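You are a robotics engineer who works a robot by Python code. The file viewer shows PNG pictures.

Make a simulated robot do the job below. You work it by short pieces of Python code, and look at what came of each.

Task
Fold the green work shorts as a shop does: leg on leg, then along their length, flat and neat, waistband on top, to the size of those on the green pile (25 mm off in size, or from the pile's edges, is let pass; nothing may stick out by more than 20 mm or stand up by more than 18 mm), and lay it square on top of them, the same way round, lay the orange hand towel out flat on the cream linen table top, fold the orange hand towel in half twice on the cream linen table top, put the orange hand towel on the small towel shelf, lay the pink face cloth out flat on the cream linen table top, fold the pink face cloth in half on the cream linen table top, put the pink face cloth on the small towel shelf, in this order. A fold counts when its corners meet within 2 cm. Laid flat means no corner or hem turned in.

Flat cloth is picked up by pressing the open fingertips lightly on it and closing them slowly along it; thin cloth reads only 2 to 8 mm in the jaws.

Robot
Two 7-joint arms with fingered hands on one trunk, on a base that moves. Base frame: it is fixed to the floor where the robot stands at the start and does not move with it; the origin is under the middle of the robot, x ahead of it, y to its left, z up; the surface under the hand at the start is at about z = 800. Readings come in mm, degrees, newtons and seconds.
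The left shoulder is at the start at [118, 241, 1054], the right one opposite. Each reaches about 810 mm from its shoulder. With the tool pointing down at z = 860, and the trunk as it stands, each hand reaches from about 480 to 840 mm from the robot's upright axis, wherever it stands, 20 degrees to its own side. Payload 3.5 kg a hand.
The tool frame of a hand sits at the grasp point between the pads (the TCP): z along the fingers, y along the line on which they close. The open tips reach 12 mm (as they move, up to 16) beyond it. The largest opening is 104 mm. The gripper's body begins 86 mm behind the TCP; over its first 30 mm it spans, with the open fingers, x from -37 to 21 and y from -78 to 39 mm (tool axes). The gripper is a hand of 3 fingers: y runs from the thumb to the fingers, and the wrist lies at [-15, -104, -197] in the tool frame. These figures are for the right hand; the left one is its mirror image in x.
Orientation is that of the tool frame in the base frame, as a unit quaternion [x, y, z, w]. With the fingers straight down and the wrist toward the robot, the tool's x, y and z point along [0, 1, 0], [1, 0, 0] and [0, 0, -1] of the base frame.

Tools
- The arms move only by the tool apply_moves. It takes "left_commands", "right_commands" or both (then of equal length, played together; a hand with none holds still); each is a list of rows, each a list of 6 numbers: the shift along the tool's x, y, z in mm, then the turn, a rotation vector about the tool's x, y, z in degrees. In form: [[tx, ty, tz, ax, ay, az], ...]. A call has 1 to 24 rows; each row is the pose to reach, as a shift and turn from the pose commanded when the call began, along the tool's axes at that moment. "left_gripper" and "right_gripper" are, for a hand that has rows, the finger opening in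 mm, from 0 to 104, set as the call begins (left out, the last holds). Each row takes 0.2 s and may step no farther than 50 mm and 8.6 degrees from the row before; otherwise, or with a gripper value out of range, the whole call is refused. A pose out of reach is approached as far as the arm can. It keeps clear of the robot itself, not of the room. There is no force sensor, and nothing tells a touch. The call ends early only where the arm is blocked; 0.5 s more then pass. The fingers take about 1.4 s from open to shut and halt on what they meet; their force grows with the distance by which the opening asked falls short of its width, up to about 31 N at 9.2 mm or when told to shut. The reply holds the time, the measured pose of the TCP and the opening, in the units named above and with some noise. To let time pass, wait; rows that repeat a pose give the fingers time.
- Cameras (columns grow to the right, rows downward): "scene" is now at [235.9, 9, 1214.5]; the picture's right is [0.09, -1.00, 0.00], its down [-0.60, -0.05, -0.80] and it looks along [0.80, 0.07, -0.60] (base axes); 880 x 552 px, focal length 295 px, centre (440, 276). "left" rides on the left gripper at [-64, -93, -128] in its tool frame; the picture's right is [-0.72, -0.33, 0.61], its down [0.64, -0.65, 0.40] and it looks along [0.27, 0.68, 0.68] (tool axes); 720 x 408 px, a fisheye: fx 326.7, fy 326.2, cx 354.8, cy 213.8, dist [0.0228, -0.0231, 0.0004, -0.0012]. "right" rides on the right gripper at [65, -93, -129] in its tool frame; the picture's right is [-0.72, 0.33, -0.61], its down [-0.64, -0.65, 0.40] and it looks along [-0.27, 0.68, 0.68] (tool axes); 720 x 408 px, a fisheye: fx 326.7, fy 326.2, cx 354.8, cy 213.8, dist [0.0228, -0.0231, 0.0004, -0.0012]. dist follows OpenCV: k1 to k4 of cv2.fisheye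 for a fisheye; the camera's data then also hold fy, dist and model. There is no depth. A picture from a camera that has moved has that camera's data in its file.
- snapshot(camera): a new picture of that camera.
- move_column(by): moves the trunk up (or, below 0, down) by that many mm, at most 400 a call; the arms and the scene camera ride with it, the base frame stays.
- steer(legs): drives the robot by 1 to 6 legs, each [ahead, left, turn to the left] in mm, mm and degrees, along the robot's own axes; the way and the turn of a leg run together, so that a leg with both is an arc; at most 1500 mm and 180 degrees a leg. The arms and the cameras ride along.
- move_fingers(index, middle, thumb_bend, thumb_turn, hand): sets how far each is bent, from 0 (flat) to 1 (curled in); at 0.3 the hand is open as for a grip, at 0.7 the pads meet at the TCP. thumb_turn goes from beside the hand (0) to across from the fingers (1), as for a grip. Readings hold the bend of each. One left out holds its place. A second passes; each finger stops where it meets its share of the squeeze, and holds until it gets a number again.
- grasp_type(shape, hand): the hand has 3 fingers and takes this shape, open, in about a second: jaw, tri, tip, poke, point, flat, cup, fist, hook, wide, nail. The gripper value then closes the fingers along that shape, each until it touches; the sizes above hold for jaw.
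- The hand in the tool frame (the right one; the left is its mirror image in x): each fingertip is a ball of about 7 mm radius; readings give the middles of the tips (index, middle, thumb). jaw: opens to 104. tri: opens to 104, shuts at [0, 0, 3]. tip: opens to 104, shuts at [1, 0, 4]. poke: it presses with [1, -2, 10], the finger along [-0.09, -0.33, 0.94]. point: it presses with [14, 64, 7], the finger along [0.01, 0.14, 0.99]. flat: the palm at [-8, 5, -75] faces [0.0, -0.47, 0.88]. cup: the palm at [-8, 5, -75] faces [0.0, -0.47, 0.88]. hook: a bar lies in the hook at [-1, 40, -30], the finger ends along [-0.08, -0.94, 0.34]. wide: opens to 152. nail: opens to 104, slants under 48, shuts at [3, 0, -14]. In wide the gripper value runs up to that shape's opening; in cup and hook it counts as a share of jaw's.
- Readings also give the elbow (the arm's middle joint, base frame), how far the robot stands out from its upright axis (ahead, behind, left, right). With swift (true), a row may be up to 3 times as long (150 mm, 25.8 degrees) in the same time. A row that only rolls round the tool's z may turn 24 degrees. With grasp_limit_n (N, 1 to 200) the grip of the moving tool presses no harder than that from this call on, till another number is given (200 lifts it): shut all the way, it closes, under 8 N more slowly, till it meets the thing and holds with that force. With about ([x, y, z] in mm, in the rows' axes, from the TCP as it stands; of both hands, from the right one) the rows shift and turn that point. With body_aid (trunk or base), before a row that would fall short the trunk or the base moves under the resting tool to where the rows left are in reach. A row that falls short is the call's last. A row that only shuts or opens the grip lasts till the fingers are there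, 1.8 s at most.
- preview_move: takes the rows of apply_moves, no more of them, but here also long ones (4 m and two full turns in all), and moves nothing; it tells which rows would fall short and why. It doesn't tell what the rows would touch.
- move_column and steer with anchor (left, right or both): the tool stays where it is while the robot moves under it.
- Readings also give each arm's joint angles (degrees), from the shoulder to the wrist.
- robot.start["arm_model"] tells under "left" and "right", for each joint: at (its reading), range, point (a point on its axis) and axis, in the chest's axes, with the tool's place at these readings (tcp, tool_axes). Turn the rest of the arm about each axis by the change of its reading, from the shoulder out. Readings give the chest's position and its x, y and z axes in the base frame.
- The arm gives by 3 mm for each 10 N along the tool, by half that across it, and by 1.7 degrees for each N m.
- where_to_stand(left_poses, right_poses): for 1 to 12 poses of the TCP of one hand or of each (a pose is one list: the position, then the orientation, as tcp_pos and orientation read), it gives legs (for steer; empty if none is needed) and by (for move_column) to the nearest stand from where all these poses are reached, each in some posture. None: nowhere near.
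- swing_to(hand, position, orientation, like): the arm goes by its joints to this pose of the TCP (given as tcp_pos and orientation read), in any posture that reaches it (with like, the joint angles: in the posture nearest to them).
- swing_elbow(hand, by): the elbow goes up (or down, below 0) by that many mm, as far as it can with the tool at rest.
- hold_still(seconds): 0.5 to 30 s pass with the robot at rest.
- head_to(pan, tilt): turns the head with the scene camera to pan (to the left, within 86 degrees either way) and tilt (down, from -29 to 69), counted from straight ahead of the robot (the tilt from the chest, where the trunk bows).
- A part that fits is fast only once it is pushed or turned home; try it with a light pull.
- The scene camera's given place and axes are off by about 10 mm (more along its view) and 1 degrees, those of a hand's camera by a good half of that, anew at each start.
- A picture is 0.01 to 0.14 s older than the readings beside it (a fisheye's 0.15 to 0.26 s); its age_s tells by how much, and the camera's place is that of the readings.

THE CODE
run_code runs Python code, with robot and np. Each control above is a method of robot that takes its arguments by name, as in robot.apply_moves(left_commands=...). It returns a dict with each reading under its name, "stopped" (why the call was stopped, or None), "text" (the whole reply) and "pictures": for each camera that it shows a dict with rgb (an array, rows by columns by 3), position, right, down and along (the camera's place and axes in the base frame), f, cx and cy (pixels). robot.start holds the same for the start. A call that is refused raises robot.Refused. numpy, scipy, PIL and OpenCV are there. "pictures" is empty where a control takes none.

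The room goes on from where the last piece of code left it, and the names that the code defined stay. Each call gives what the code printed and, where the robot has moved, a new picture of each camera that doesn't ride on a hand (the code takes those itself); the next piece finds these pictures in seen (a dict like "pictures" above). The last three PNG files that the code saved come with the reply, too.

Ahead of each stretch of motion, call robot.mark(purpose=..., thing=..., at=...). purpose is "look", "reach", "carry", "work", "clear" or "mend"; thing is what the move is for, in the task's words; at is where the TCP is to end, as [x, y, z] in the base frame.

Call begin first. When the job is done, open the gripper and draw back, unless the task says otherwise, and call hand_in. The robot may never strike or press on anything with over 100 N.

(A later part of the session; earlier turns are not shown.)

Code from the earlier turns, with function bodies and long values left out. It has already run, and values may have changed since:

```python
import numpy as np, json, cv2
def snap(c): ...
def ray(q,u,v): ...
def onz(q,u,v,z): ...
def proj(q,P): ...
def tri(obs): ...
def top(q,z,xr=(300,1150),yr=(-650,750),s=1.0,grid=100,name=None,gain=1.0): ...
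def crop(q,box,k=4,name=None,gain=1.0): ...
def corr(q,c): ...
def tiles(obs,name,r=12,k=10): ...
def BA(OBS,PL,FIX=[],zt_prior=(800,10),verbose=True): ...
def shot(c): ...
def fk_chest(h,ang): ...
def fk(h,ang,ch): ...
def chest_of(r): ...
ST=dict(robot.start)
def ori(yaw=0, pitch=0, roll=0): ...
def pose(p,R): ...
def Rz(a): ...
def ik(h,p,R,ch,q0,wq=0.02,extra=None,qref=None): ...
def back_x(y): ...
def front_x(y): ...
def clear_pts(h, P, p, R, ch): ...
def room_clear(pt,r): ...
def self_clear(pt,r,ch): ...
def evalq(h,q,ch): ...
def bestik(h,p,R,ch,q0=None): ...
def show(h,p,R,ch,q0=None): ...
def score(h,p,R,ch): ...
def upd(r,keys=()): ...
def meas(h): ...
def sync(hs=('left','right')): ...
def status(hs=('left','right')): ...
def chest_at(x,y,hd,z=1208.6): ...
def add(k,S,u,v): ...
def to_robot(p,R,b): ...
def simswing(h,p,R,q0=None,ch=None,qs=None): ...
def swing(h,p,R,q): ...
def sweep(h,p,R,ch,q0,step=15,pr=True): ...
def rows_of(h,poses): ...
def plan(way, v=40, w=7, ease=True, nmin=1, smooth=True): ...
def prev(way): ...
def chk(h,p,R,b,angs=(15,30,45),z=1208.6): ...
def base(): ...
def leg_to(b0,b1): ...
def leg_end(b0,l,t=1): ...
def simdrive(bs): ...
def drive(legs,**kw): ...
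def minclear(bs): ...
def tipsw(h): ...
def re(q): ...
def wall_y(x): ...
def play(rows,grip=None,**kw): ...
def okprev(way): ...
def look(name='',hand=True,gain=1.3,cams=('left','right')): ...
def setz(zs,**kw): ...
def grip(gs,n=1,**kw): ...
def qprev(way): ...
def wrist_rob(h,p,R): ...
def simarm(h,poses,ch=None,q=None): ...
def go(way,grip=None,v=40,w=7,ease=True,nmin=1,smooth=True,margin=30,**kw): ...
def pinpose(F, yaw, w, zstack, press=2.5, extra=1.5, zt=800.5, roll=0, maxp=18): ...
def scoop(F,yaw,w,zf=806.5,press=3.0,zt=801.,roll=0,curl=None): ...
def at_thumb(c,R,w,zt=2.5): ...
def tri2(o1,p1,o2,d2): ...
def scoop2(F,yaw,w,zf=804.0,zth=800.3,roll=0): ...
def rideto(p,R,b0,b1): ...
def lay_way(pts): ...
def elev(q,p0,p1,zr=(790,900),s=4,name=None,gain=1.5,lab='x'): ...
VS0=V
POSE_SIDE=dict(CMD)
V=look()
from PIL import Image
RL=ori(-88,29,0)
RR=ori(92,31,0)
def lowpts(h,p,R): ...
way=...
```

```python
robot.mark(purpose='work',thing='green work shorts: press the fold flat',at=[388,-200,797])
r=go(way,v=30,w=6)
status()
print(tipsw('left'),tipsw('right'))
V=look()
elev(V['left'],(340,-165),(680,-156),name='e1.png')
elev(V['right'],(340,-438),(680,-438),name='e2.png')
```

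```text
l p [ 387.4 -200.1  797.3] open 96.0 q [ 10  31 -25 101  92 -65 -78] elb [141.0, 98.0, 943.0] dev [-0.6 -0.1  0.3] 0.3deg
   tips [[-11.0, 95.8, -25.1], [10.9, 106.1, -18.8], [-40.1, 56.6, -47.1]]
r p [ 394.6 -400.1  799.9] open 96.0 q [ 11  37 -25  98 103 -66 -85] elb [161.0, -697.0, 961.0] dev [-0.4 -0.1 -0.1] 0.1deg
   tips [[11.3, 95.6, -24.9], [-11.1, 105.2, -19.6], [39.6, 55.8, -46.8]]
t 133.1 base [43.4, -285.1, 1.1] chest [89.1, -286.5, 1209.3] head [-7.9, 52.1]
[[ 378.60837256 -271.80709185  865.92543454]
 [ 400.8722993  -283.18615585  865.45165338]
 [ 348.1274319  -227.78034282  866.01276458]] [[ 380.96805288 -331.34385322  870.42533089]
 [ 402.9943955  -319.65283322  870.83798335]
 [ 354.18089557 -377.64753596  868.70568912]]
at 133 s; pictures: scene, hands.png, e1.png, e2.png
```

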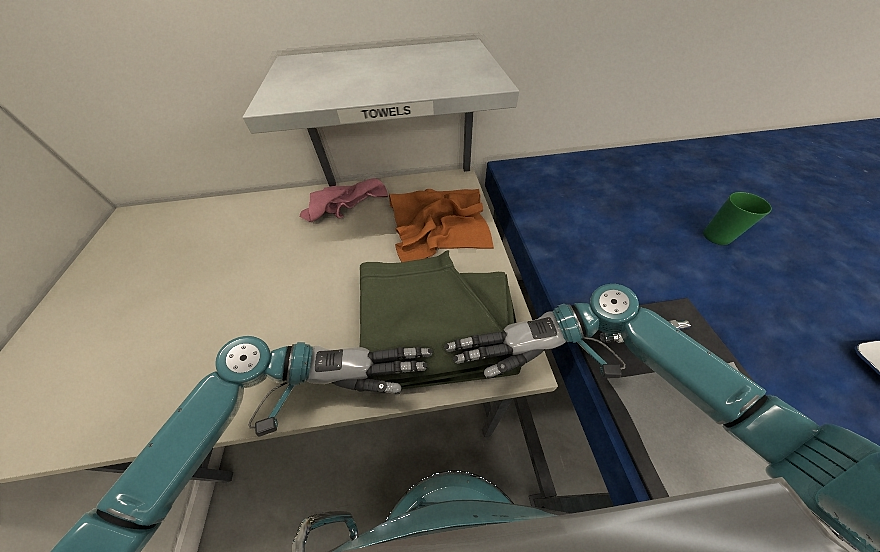

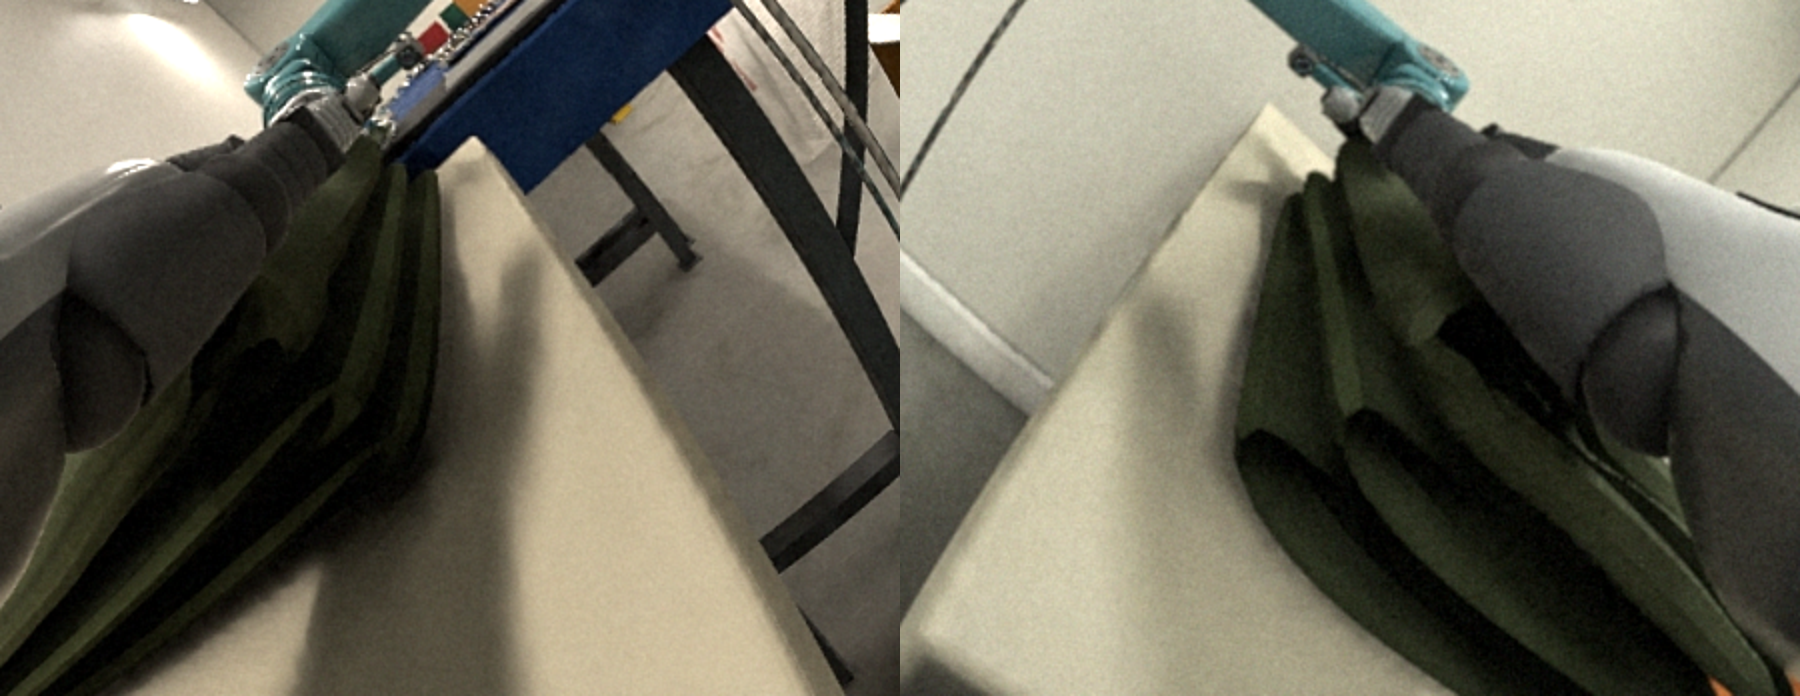

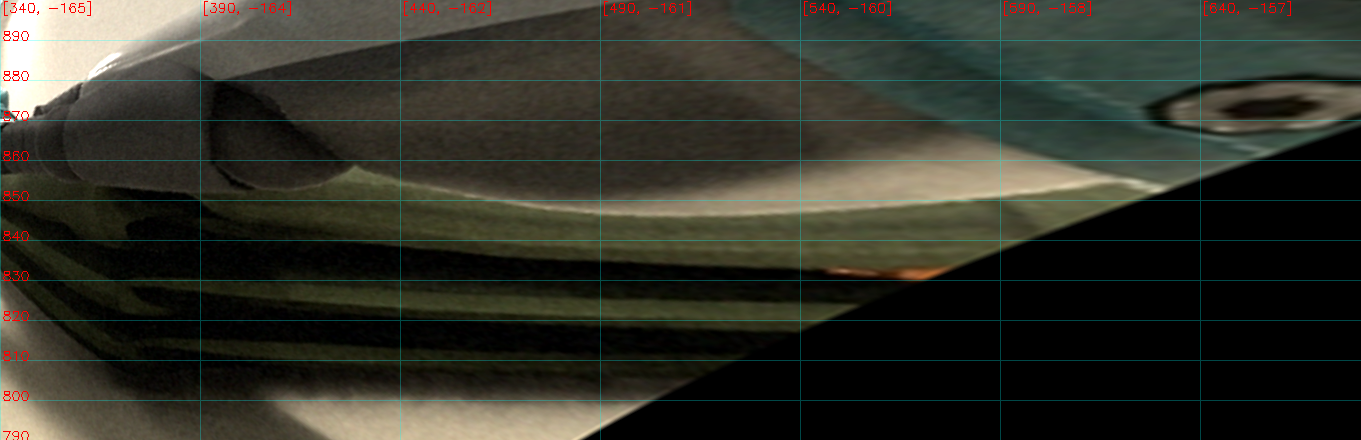

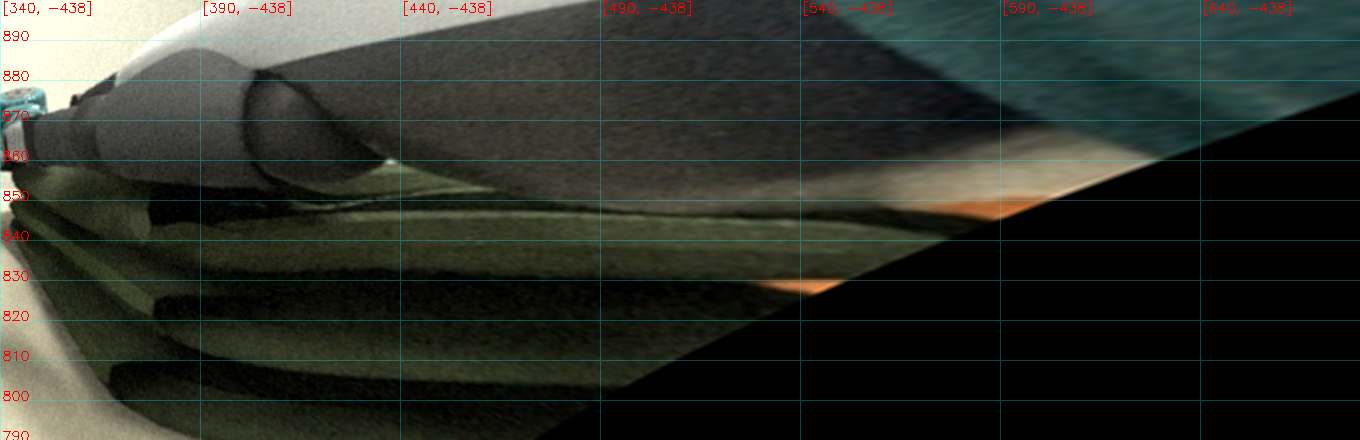

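```python
RR=ori(92,29,0)
r=go({'left':[((388,-200,788),RL)],'right':[((395,-400,788),RR)]},v=6,w=3)
status()
print(tipsw('left'),tipsw('right'))
V=look()
```

```text
l p [ 387.6 -200.   788.7] open 96.0 q [ 10  30 -25 100  92 -64 -79] elb [140.0, 96.0, 941.0] dev [-0.4  0.   0.7] 0.3deg
   tips [[-11.0, 95.8, -25.1], [10.9, 106.1, -18.8], [-40.1, 56.6, -47.1]]
r p [ 394.4 -400.6  788.3] open 96.0 q [ 12  37 -26  97 101 -65 -85] elb [162.0, -696.0, 960.0] dev [-0.6 -0.6  0.3] 0.2deg
   tips [[11.3, 95.6, -24.9], [-10.3, 107.3, -20.6], [39.6, 55.8, -46.8]]
t 134.5 base [43.4, -285.1, 1.1] chest [89.1, -286.6, 1209.3] head [-7.9, 52.1]
[[ 378.80837256 -271.70709185  857.32543454]
 [ 401.0722993  -283.08615585  856.85165338]
 [ 348.3274319  -227.68034282  857.41276458]] [[ 380.63398814 -329.5520809   856.48907617]
 [ 401.81834968 -316.54195143  858.46375531]
 [ 353.82455688 -375.87406892  856.22865189]]
at 135 s; pictures: scene, hands.png
```

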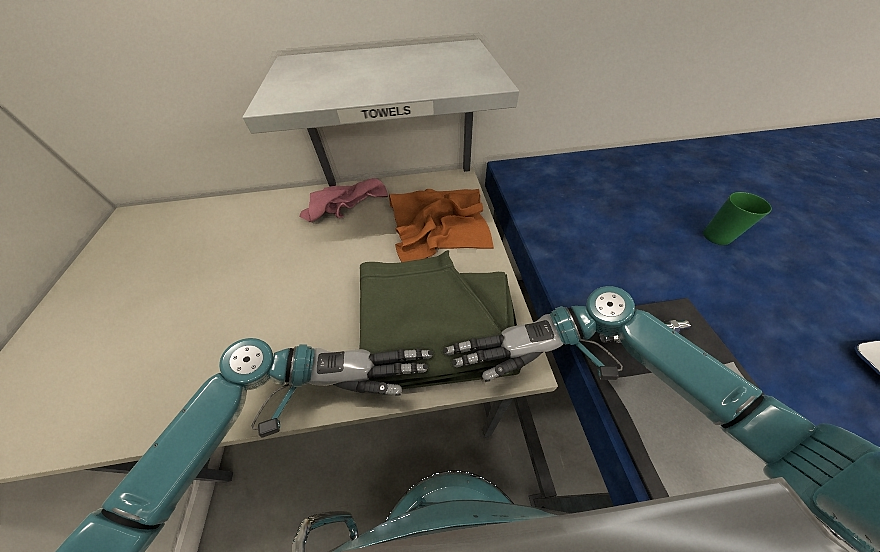

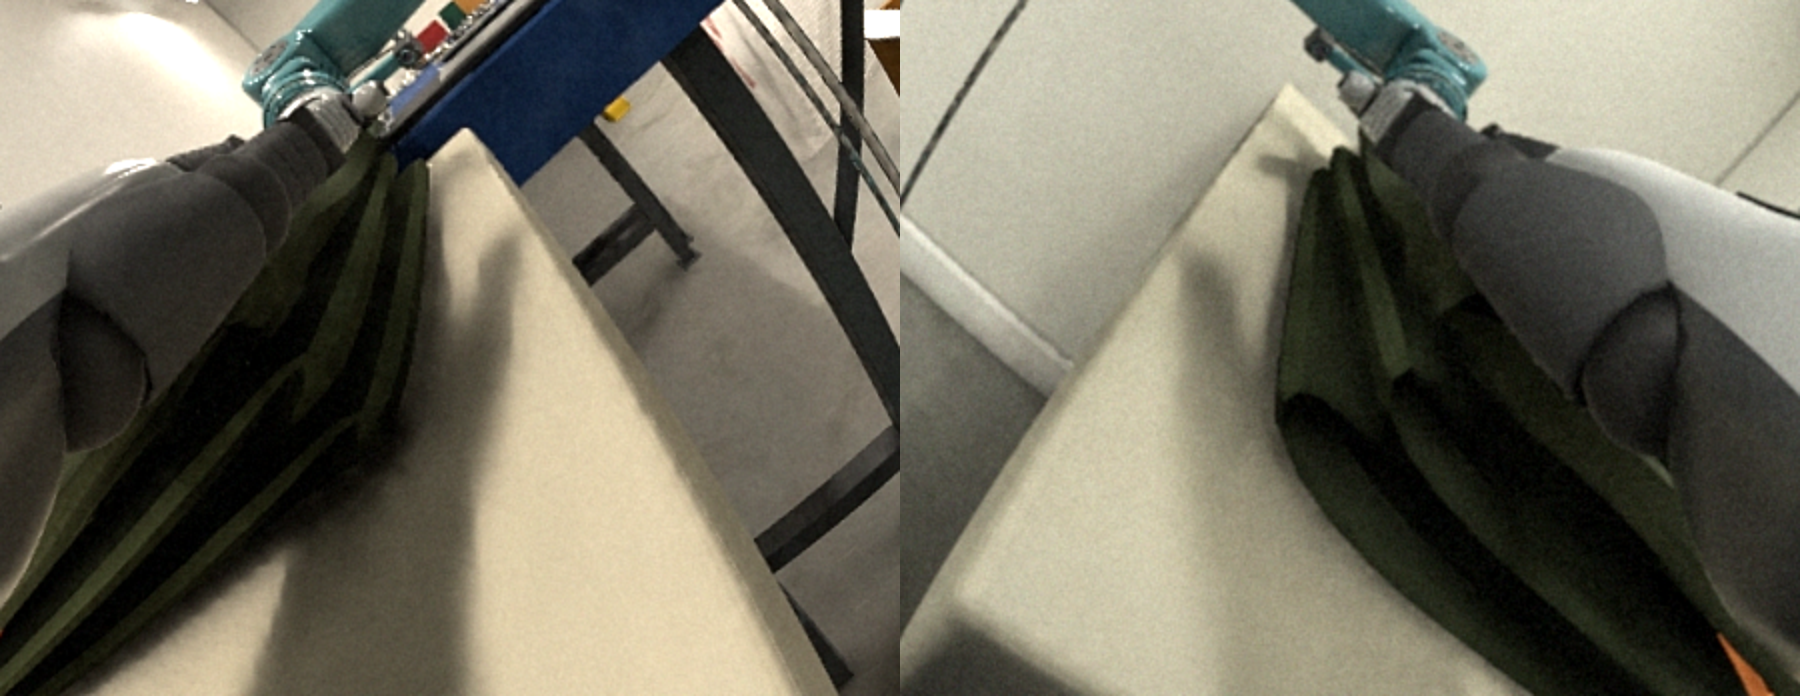

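```python
r=go({'left':[((388,-200,782),RL)],'right':[((395,-400,782),RR)]},v=5,w=3)
status()
print(tipsw('left'),tipsw('right'))
V=look()
```

```text
l p [ 387.7 -199.9  783.2] open 96.0 q [ 10  30 -26  98  93 -64 -81] elb [140.0, 93.0, 940.0] dev [-0.3  0.1  1.2] 0.4deg
   tips [[-11.0, 95.8, -25.1], [11.3, 106.8, -20.2], [-40.1, 56.6, -47.1]]
r p [ 394.5 -400.5  783.3] open 96.0 q [ 12  36 -26  96 101 -65 -86] elb [162.0, -693.0, 959.0] dev [-0.5 -0.5  1.3] 0.4deg
   tips [[11.3, 95.6, -24.9], [-11.4, 108.2, -22.7], [39.6, 55.8, -46.8]]
t 135.4 base [43.4, -285.1, 1.1] chest [88.8, -286.6, 1209.4] head [-7.9, 52.1]
[[ 379.07785968 -271.32261158  852.14286947]
 [ 401.76154127 -282.56872225  853.27228709]
 [ 348.51115127 -227.35537561  852.05068253]] [[ 380.7373549  -329.75134831  851.80020353]
 [ 403.02371721 -316.95756227  856.10451458]
 [ 353.92882496 -376.07229415  851.33901045]]
at 135 s; pictures: scene, hands.png
```

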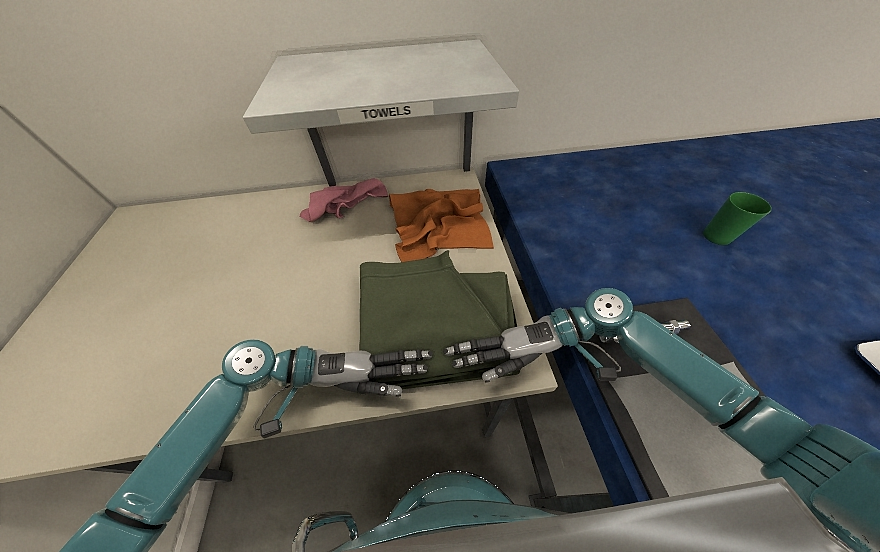

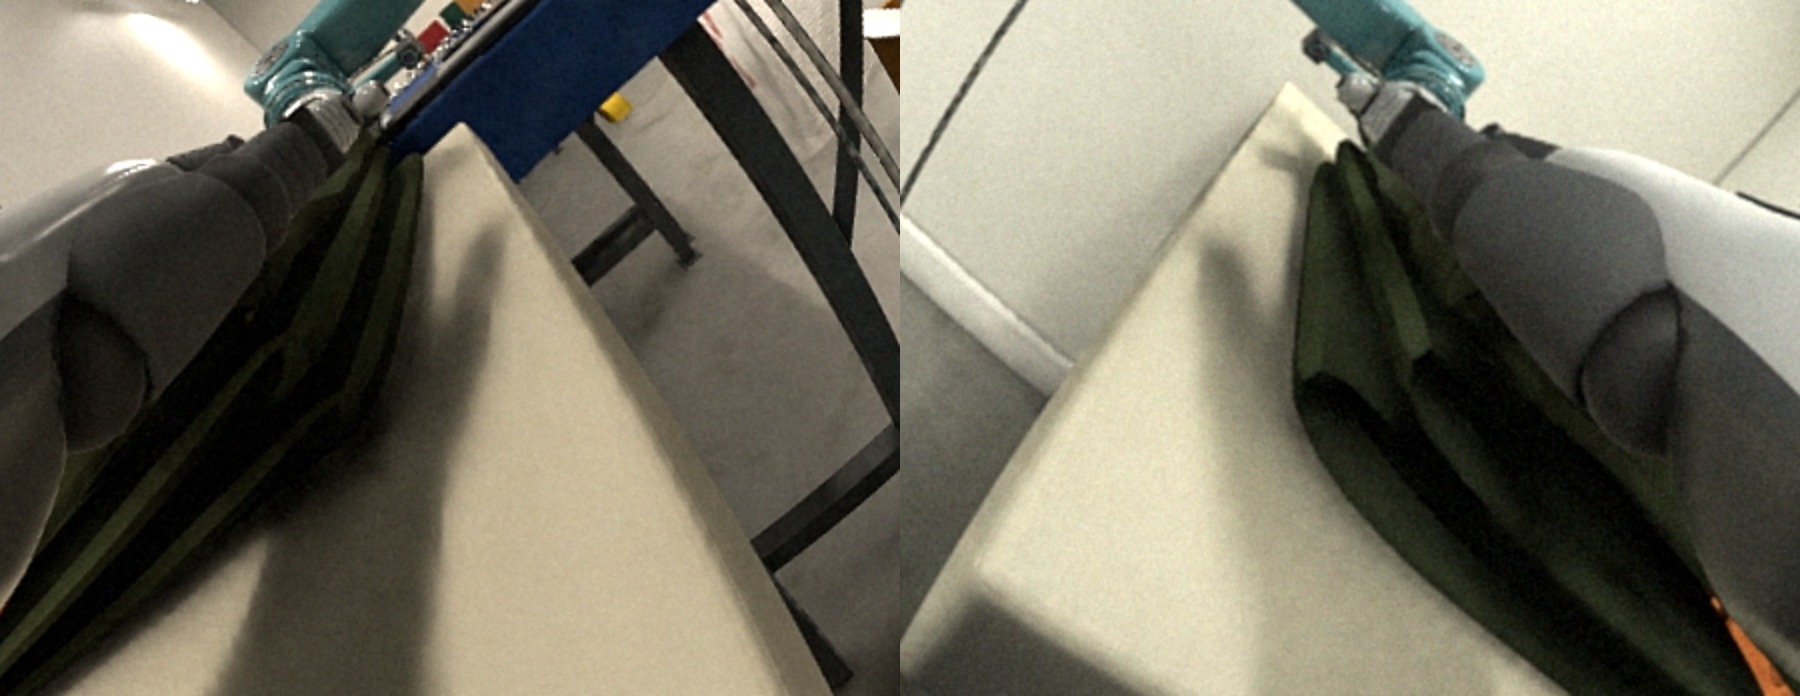

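```python
for h in POSE_SIDE:
    print(h,POSE_SIDE[h][0], np.round(POSE_SIDE[h][1].as_matrix() if hasattr(POSE_SIDE[h][1],'as_matrix') else POSE_SIDE[h][1],2))
print(VS0['left']['position'],VS0['right']['position'])
elev(VS0['left'],(340,-172),(680,-156),name='e1.png')
elev(VS0['right'],(340,-438),(680,-438),name='e2.png')
```

```text
left [ 375. -107.  869.] [[ 0.82 -0.31  0.48]
 [ 0.06 -0.79 -0.61]
 [ 0.57  0.53 -0.63]]
right [ 395.  -483.5  869. ] [[-0.82 -0.42  0.39]
 [-0.06  0.74  0.67]
 [-0.57  0.53 -0.63]]
[289.75158985  40.2398942  858.26819812] [ 330.34062601 -637.38759718  861.06270836]
at 135 s; pictures: e1.png, e2.png
```

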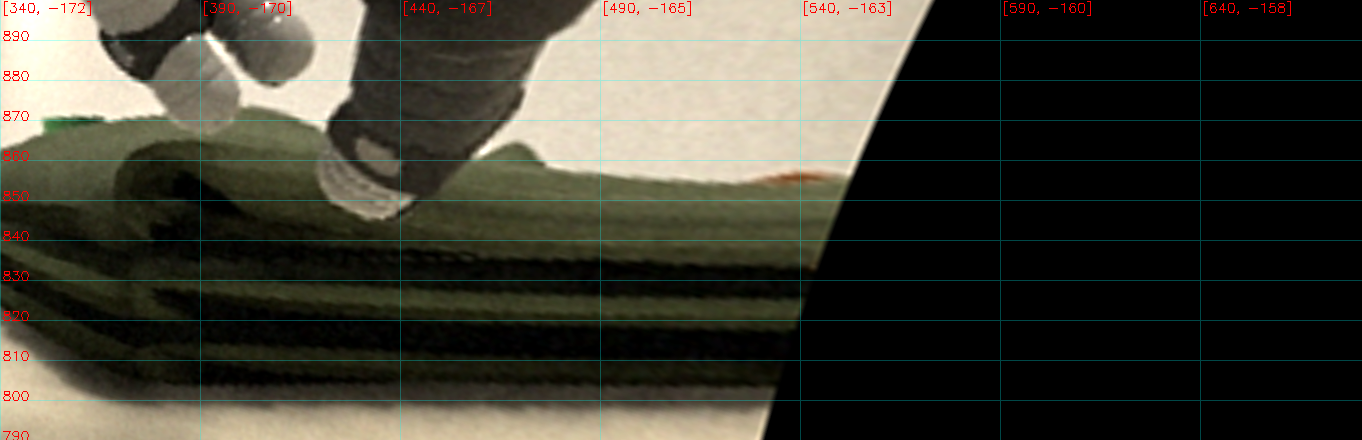

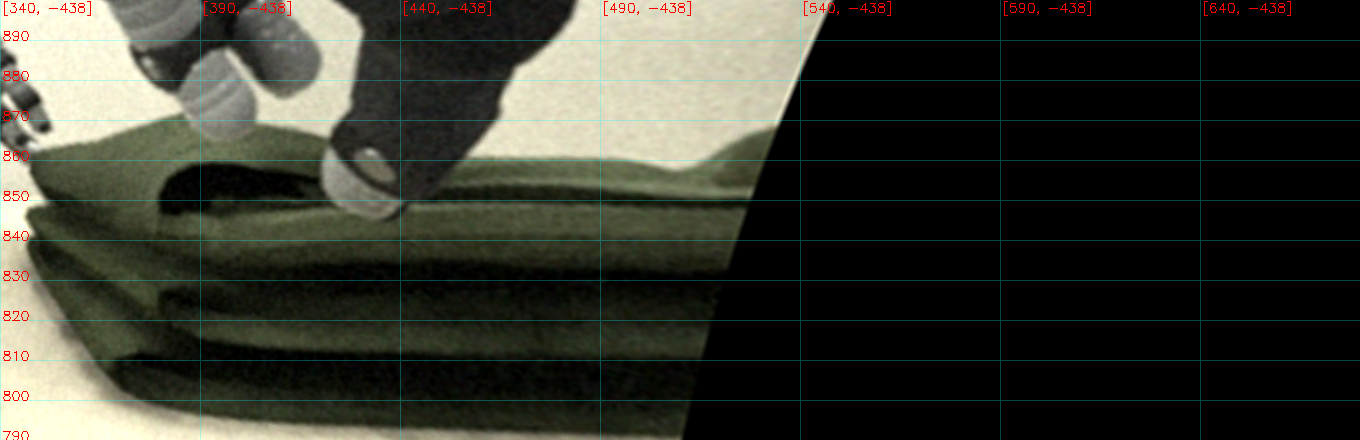

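```python
robot.mark(purpose='clear',thing='green work shorts',at=[400,-170,862])
way={'left':[((388,-200,810),RL),((400,-170,862),ori(-86,36,28))],
     'right':[((395,-400,810),RR),((410,-430,862),ori(94,36,-28))]}
r=go(way,v=30,w=7)
status()
V=look()
print(V['left']['position'],V['right']['position'])
elev(V['left'],(392,-130),(398,-470),name='e1.png',lab='y')
elev(V['right'],(392,-130),(398,-470),name='e2.png',lab='y')
```

```text
l p [ 399.6 -169.2  862.3] open 0.0 q [  -2   35  -12  115  100  -59 -103] elb [88.0, 120.0, 953.0] dev [-0.4  0.8  0.3] 0.1deg
   tips [[-12.6, 96.4, -24.9], [10.2, 105.4, -19.0], [-40.1, 56.6, -47.1]]
r p [ 409.5 -430.   862.2] open 0.0 q [   2   41  -12  108  112  -65 -111] elb [126.0, -720.0, 973.0] dev [-0.5  0.   0.2] 0.2deg
   tips [[11.5, 95.9, -24.0], [-10.6, 105.7, -19.6], [39.6, 55.8, -46.8]]
t 137.3 base [43.4, -285.1, 1.1] chest [89.4, -286.6, 1208.4] head [-7.9, 52.1]
[308.41821153 -25.87015274 869.78849563] [ 340.01971237 -581.62733098  871.92444665]
at 137 s; pictures: scene, hands.png, e1.png, e2.png
```

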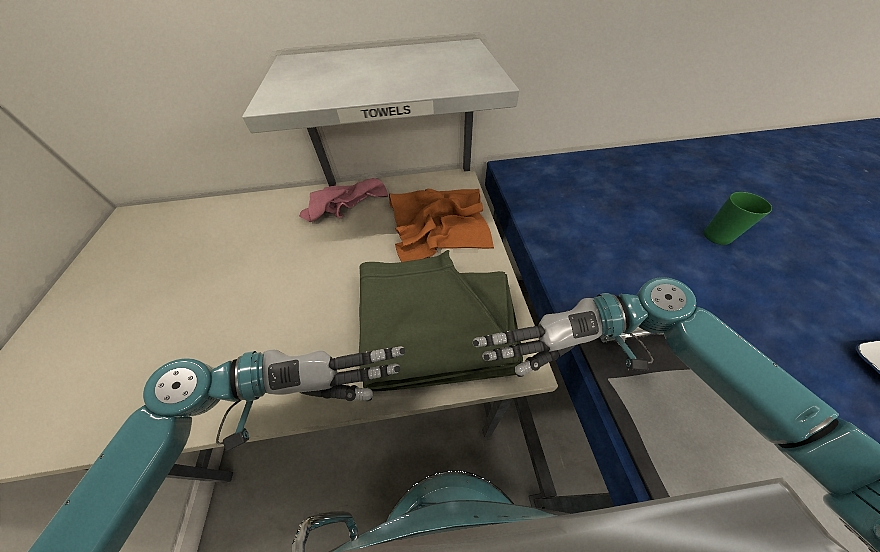

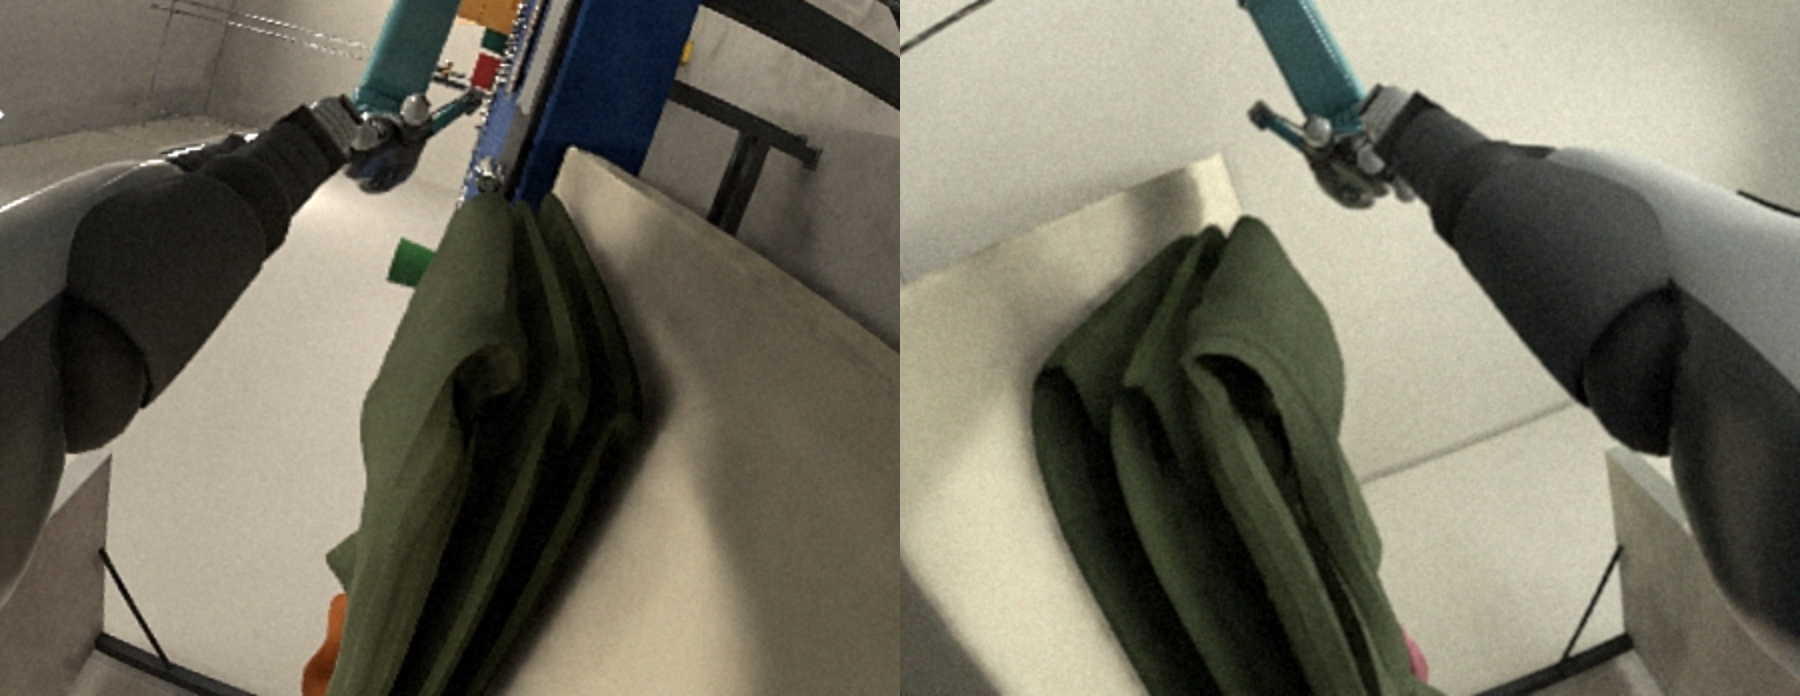

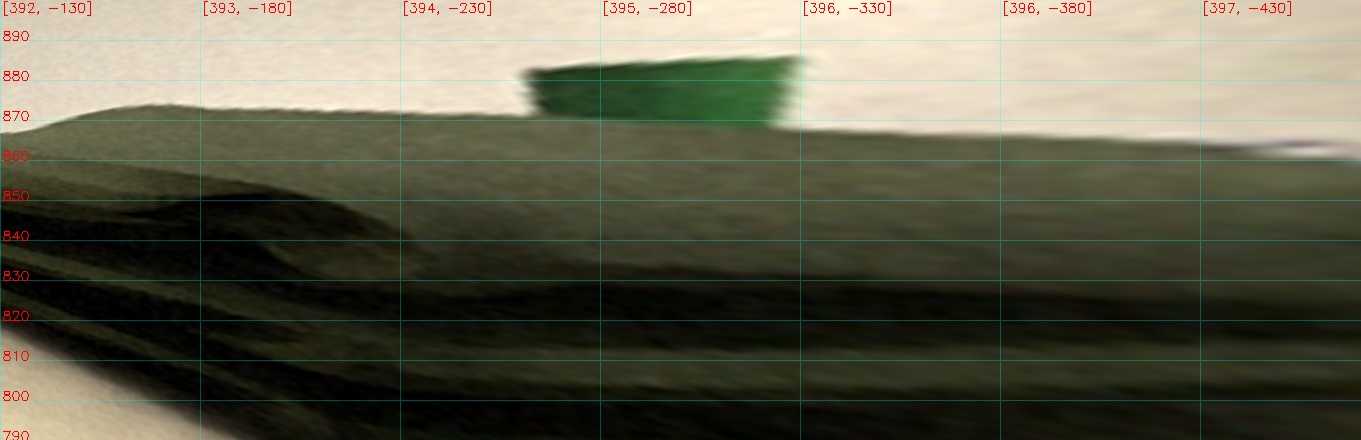

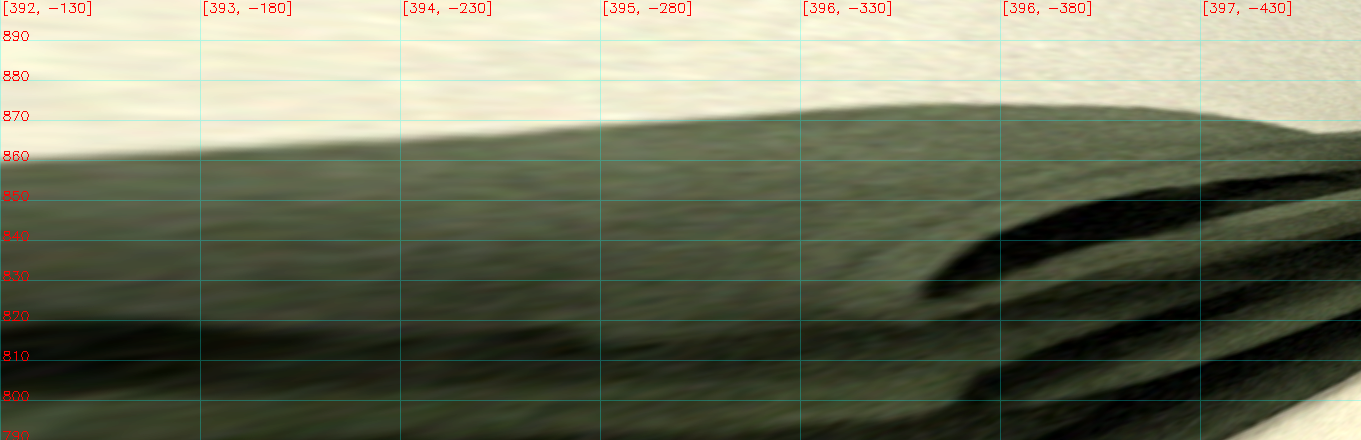

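```python
q=shot('scene')
# average several stills for less grain
acc=np.mean([shot('scene')['rgb'].astype(float) for _ in range(6)],0).astype(np.uint8)
q['rgb']=acc
crop(q,(285,165,515,275),k=7,name='c.png',gain=1.4)
top(q,805,xr=(600,1030),yr=(-520,80),s=2.4,grid=50,name='t.png',gain=1.4)
print(q['position'])
```

```text
[ 196.73208564 -294.4463323  1337.35273065]
at 137 s; pictures: c.png, t.png
```

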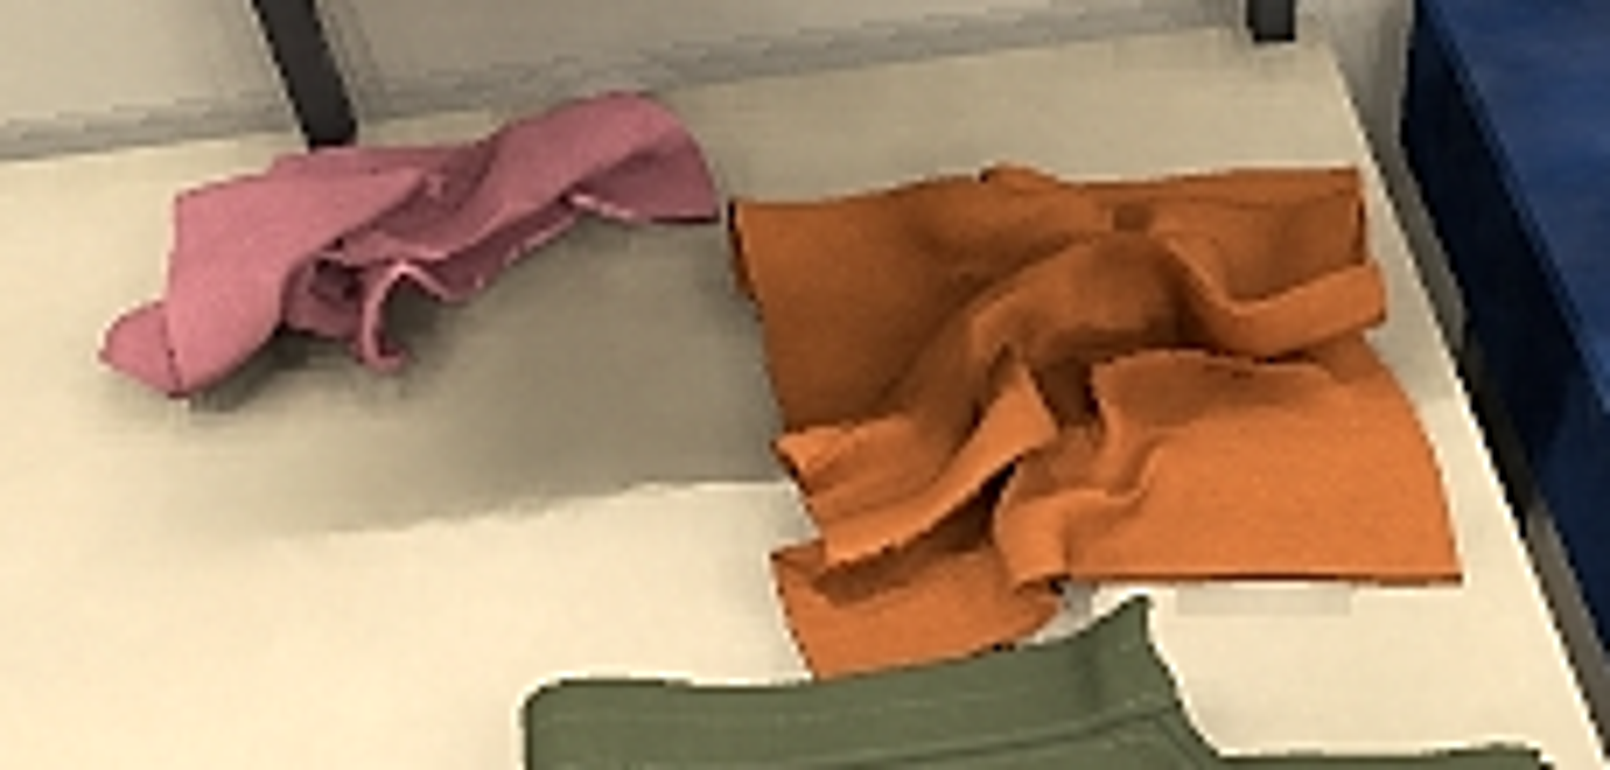

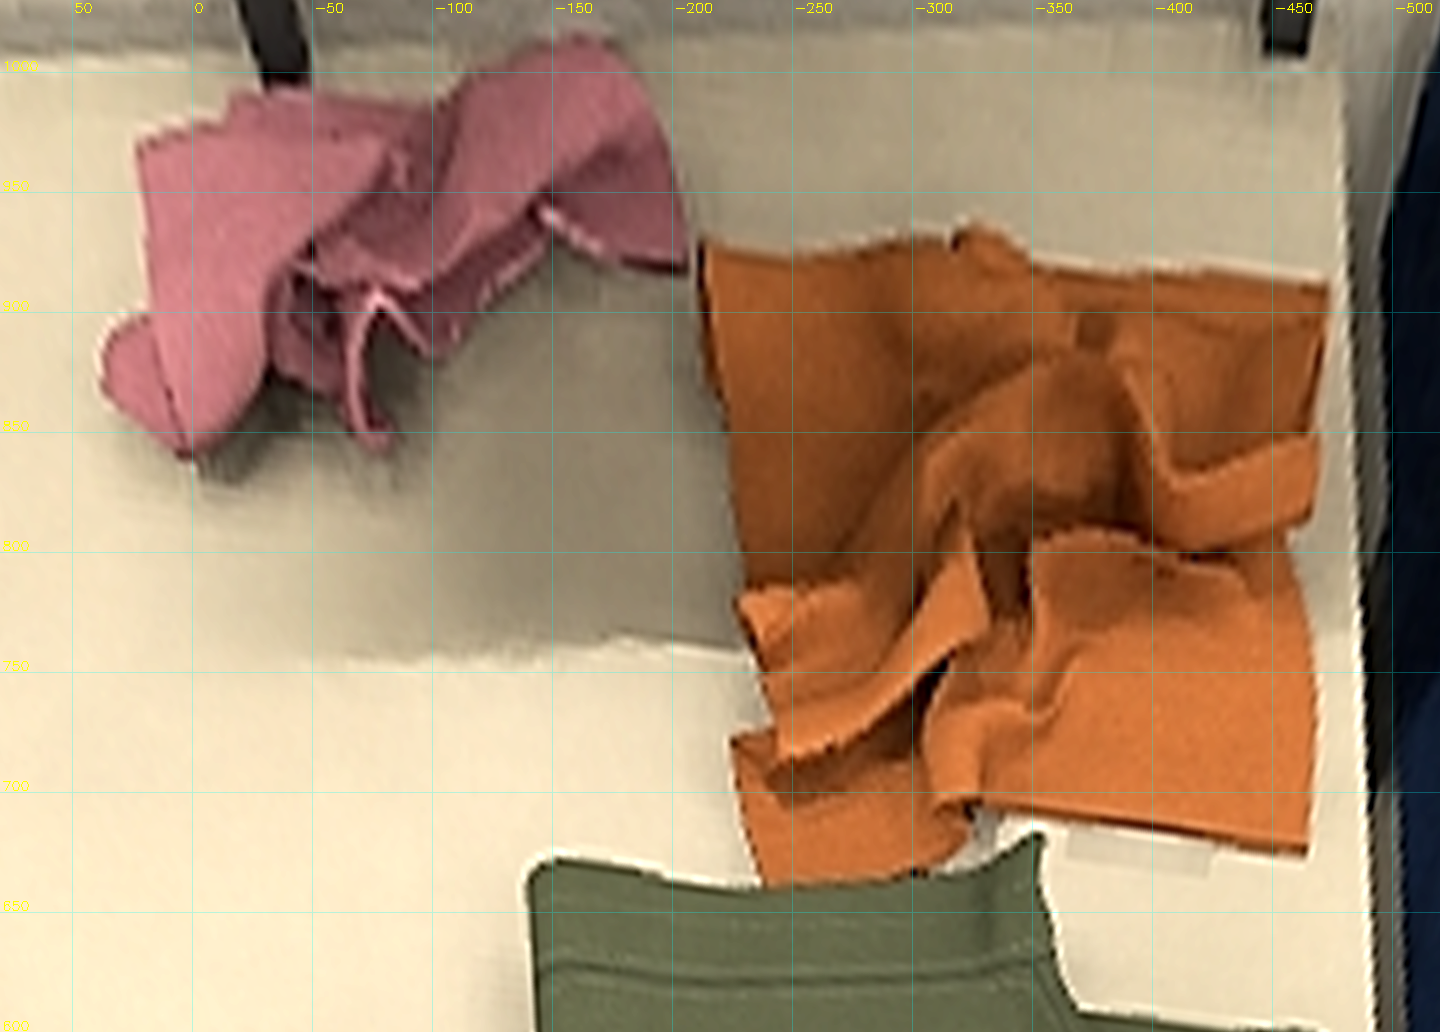

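```python
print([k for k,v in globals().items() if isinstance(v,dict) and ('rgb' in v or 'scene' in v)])
print(ST['trunk travel left (down, up)'], ST['stands out'])
q0=robot.start['pictures']['scene']
top(q0,803,xr=(600,1030),yr=(-520,80),s=2.4,grid=50,name='t0.png',gain=1.4)
way={'left':[((480,-175,905),ori(-82,22,12)),((640,-195,915),ori(-70,5,0))],
     'right':[((490,-450,905),ori(85,22,-12)),((665,-480,915),ori(70,5,0))]}
print(okprev(way))
```

```text
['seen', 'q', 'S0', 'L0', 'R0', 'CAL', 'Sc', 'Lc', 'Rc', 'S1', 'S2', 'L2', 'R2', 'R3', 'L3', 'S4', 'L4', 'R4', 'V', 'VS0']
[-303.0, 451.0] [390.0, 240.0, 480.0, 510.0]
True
at 137 s; pictures: scene, t0.png
```

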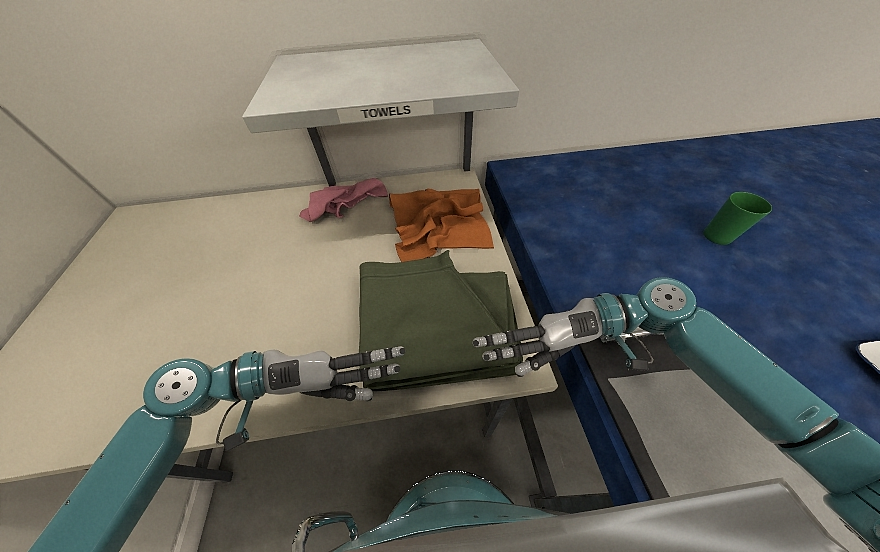

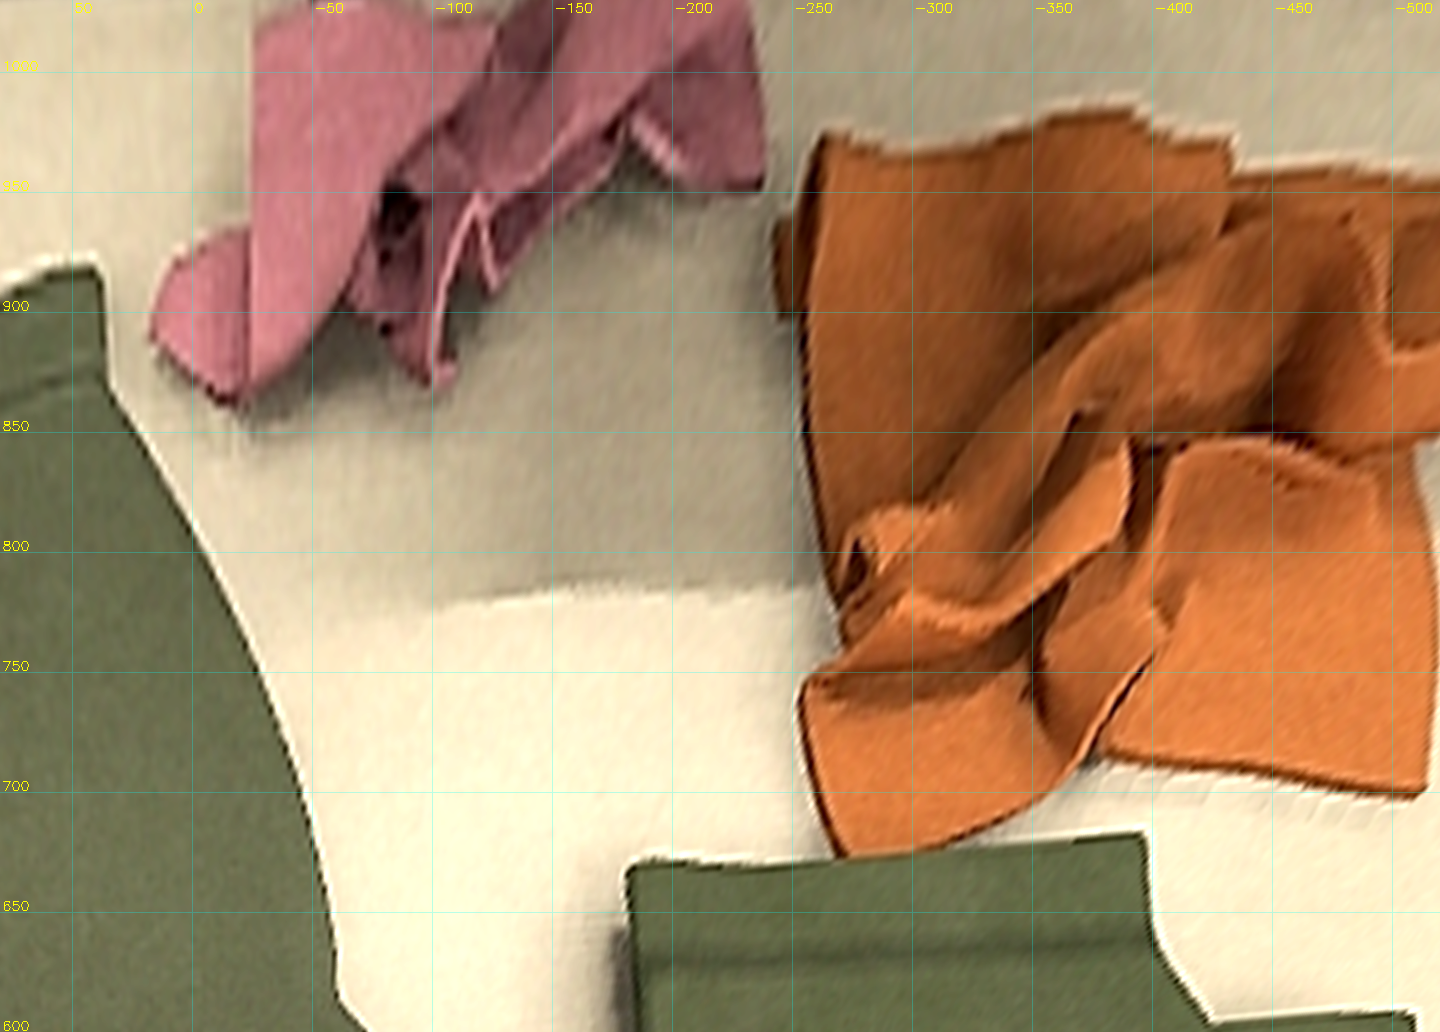

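```python
robot.mark(purpose='reach',thing='orange hand towel: near corners',at=[640,-195,915])
r=go(way,v=45,w=8)
try:
    r=robot.grasp_type(shape='jaw',hand='both'); upd(r)
except robot.Refused as e:
    print('refused',e)
    r=robot.grasp_type(shape='jaw',hand='left'); upd(r)
    r=robot.grasp_type(shape='jaw',hand='right'); upd(r)
status()
V=look()
top(V['left'],803,xr=(600,800),yr=(-400,-150),s=4,grid=20,name='tl.png',gain=1.3)
top(V['right'],803,xr=(600,800),yr=(-550,-300),s=4,grid=20,name='tr.png',gain=1.3)
```

```text
refused no such shape or hand
l p [ 638.8 -194.6  915.1] open 98.0 q [ 61  15 -36  66  69 -76 -46] elb [354.0, 21.0, 1049.0] dev [-1.2  0.4  0.1] 0.4deg
   tips [[-6.6, 58.7, 2.8], [10.9, 58.5, 4.0], [0.4, -58.6, 1.4]]
r p [ 665.1 -480.6  914.6] open 99.8 q [ 64  27 -36  57  80 -77 -58] elb [362.0, -641.0, 1074.0] dev [ 0.1 -0.6 -0.4] 0.2deg
   tips [[5.9, 58.0, 2.6], [-9.7, 61.2, 4.2], [9.9, -52.0, 4.6]]
t 141.4 base [43.4, -285.1, 1.1] chest [89.3, -286.7, 1208.4] head [-7.9, 52.1]
at 141 s; pictures: scene, hands.png, tl.png, tr.png
```

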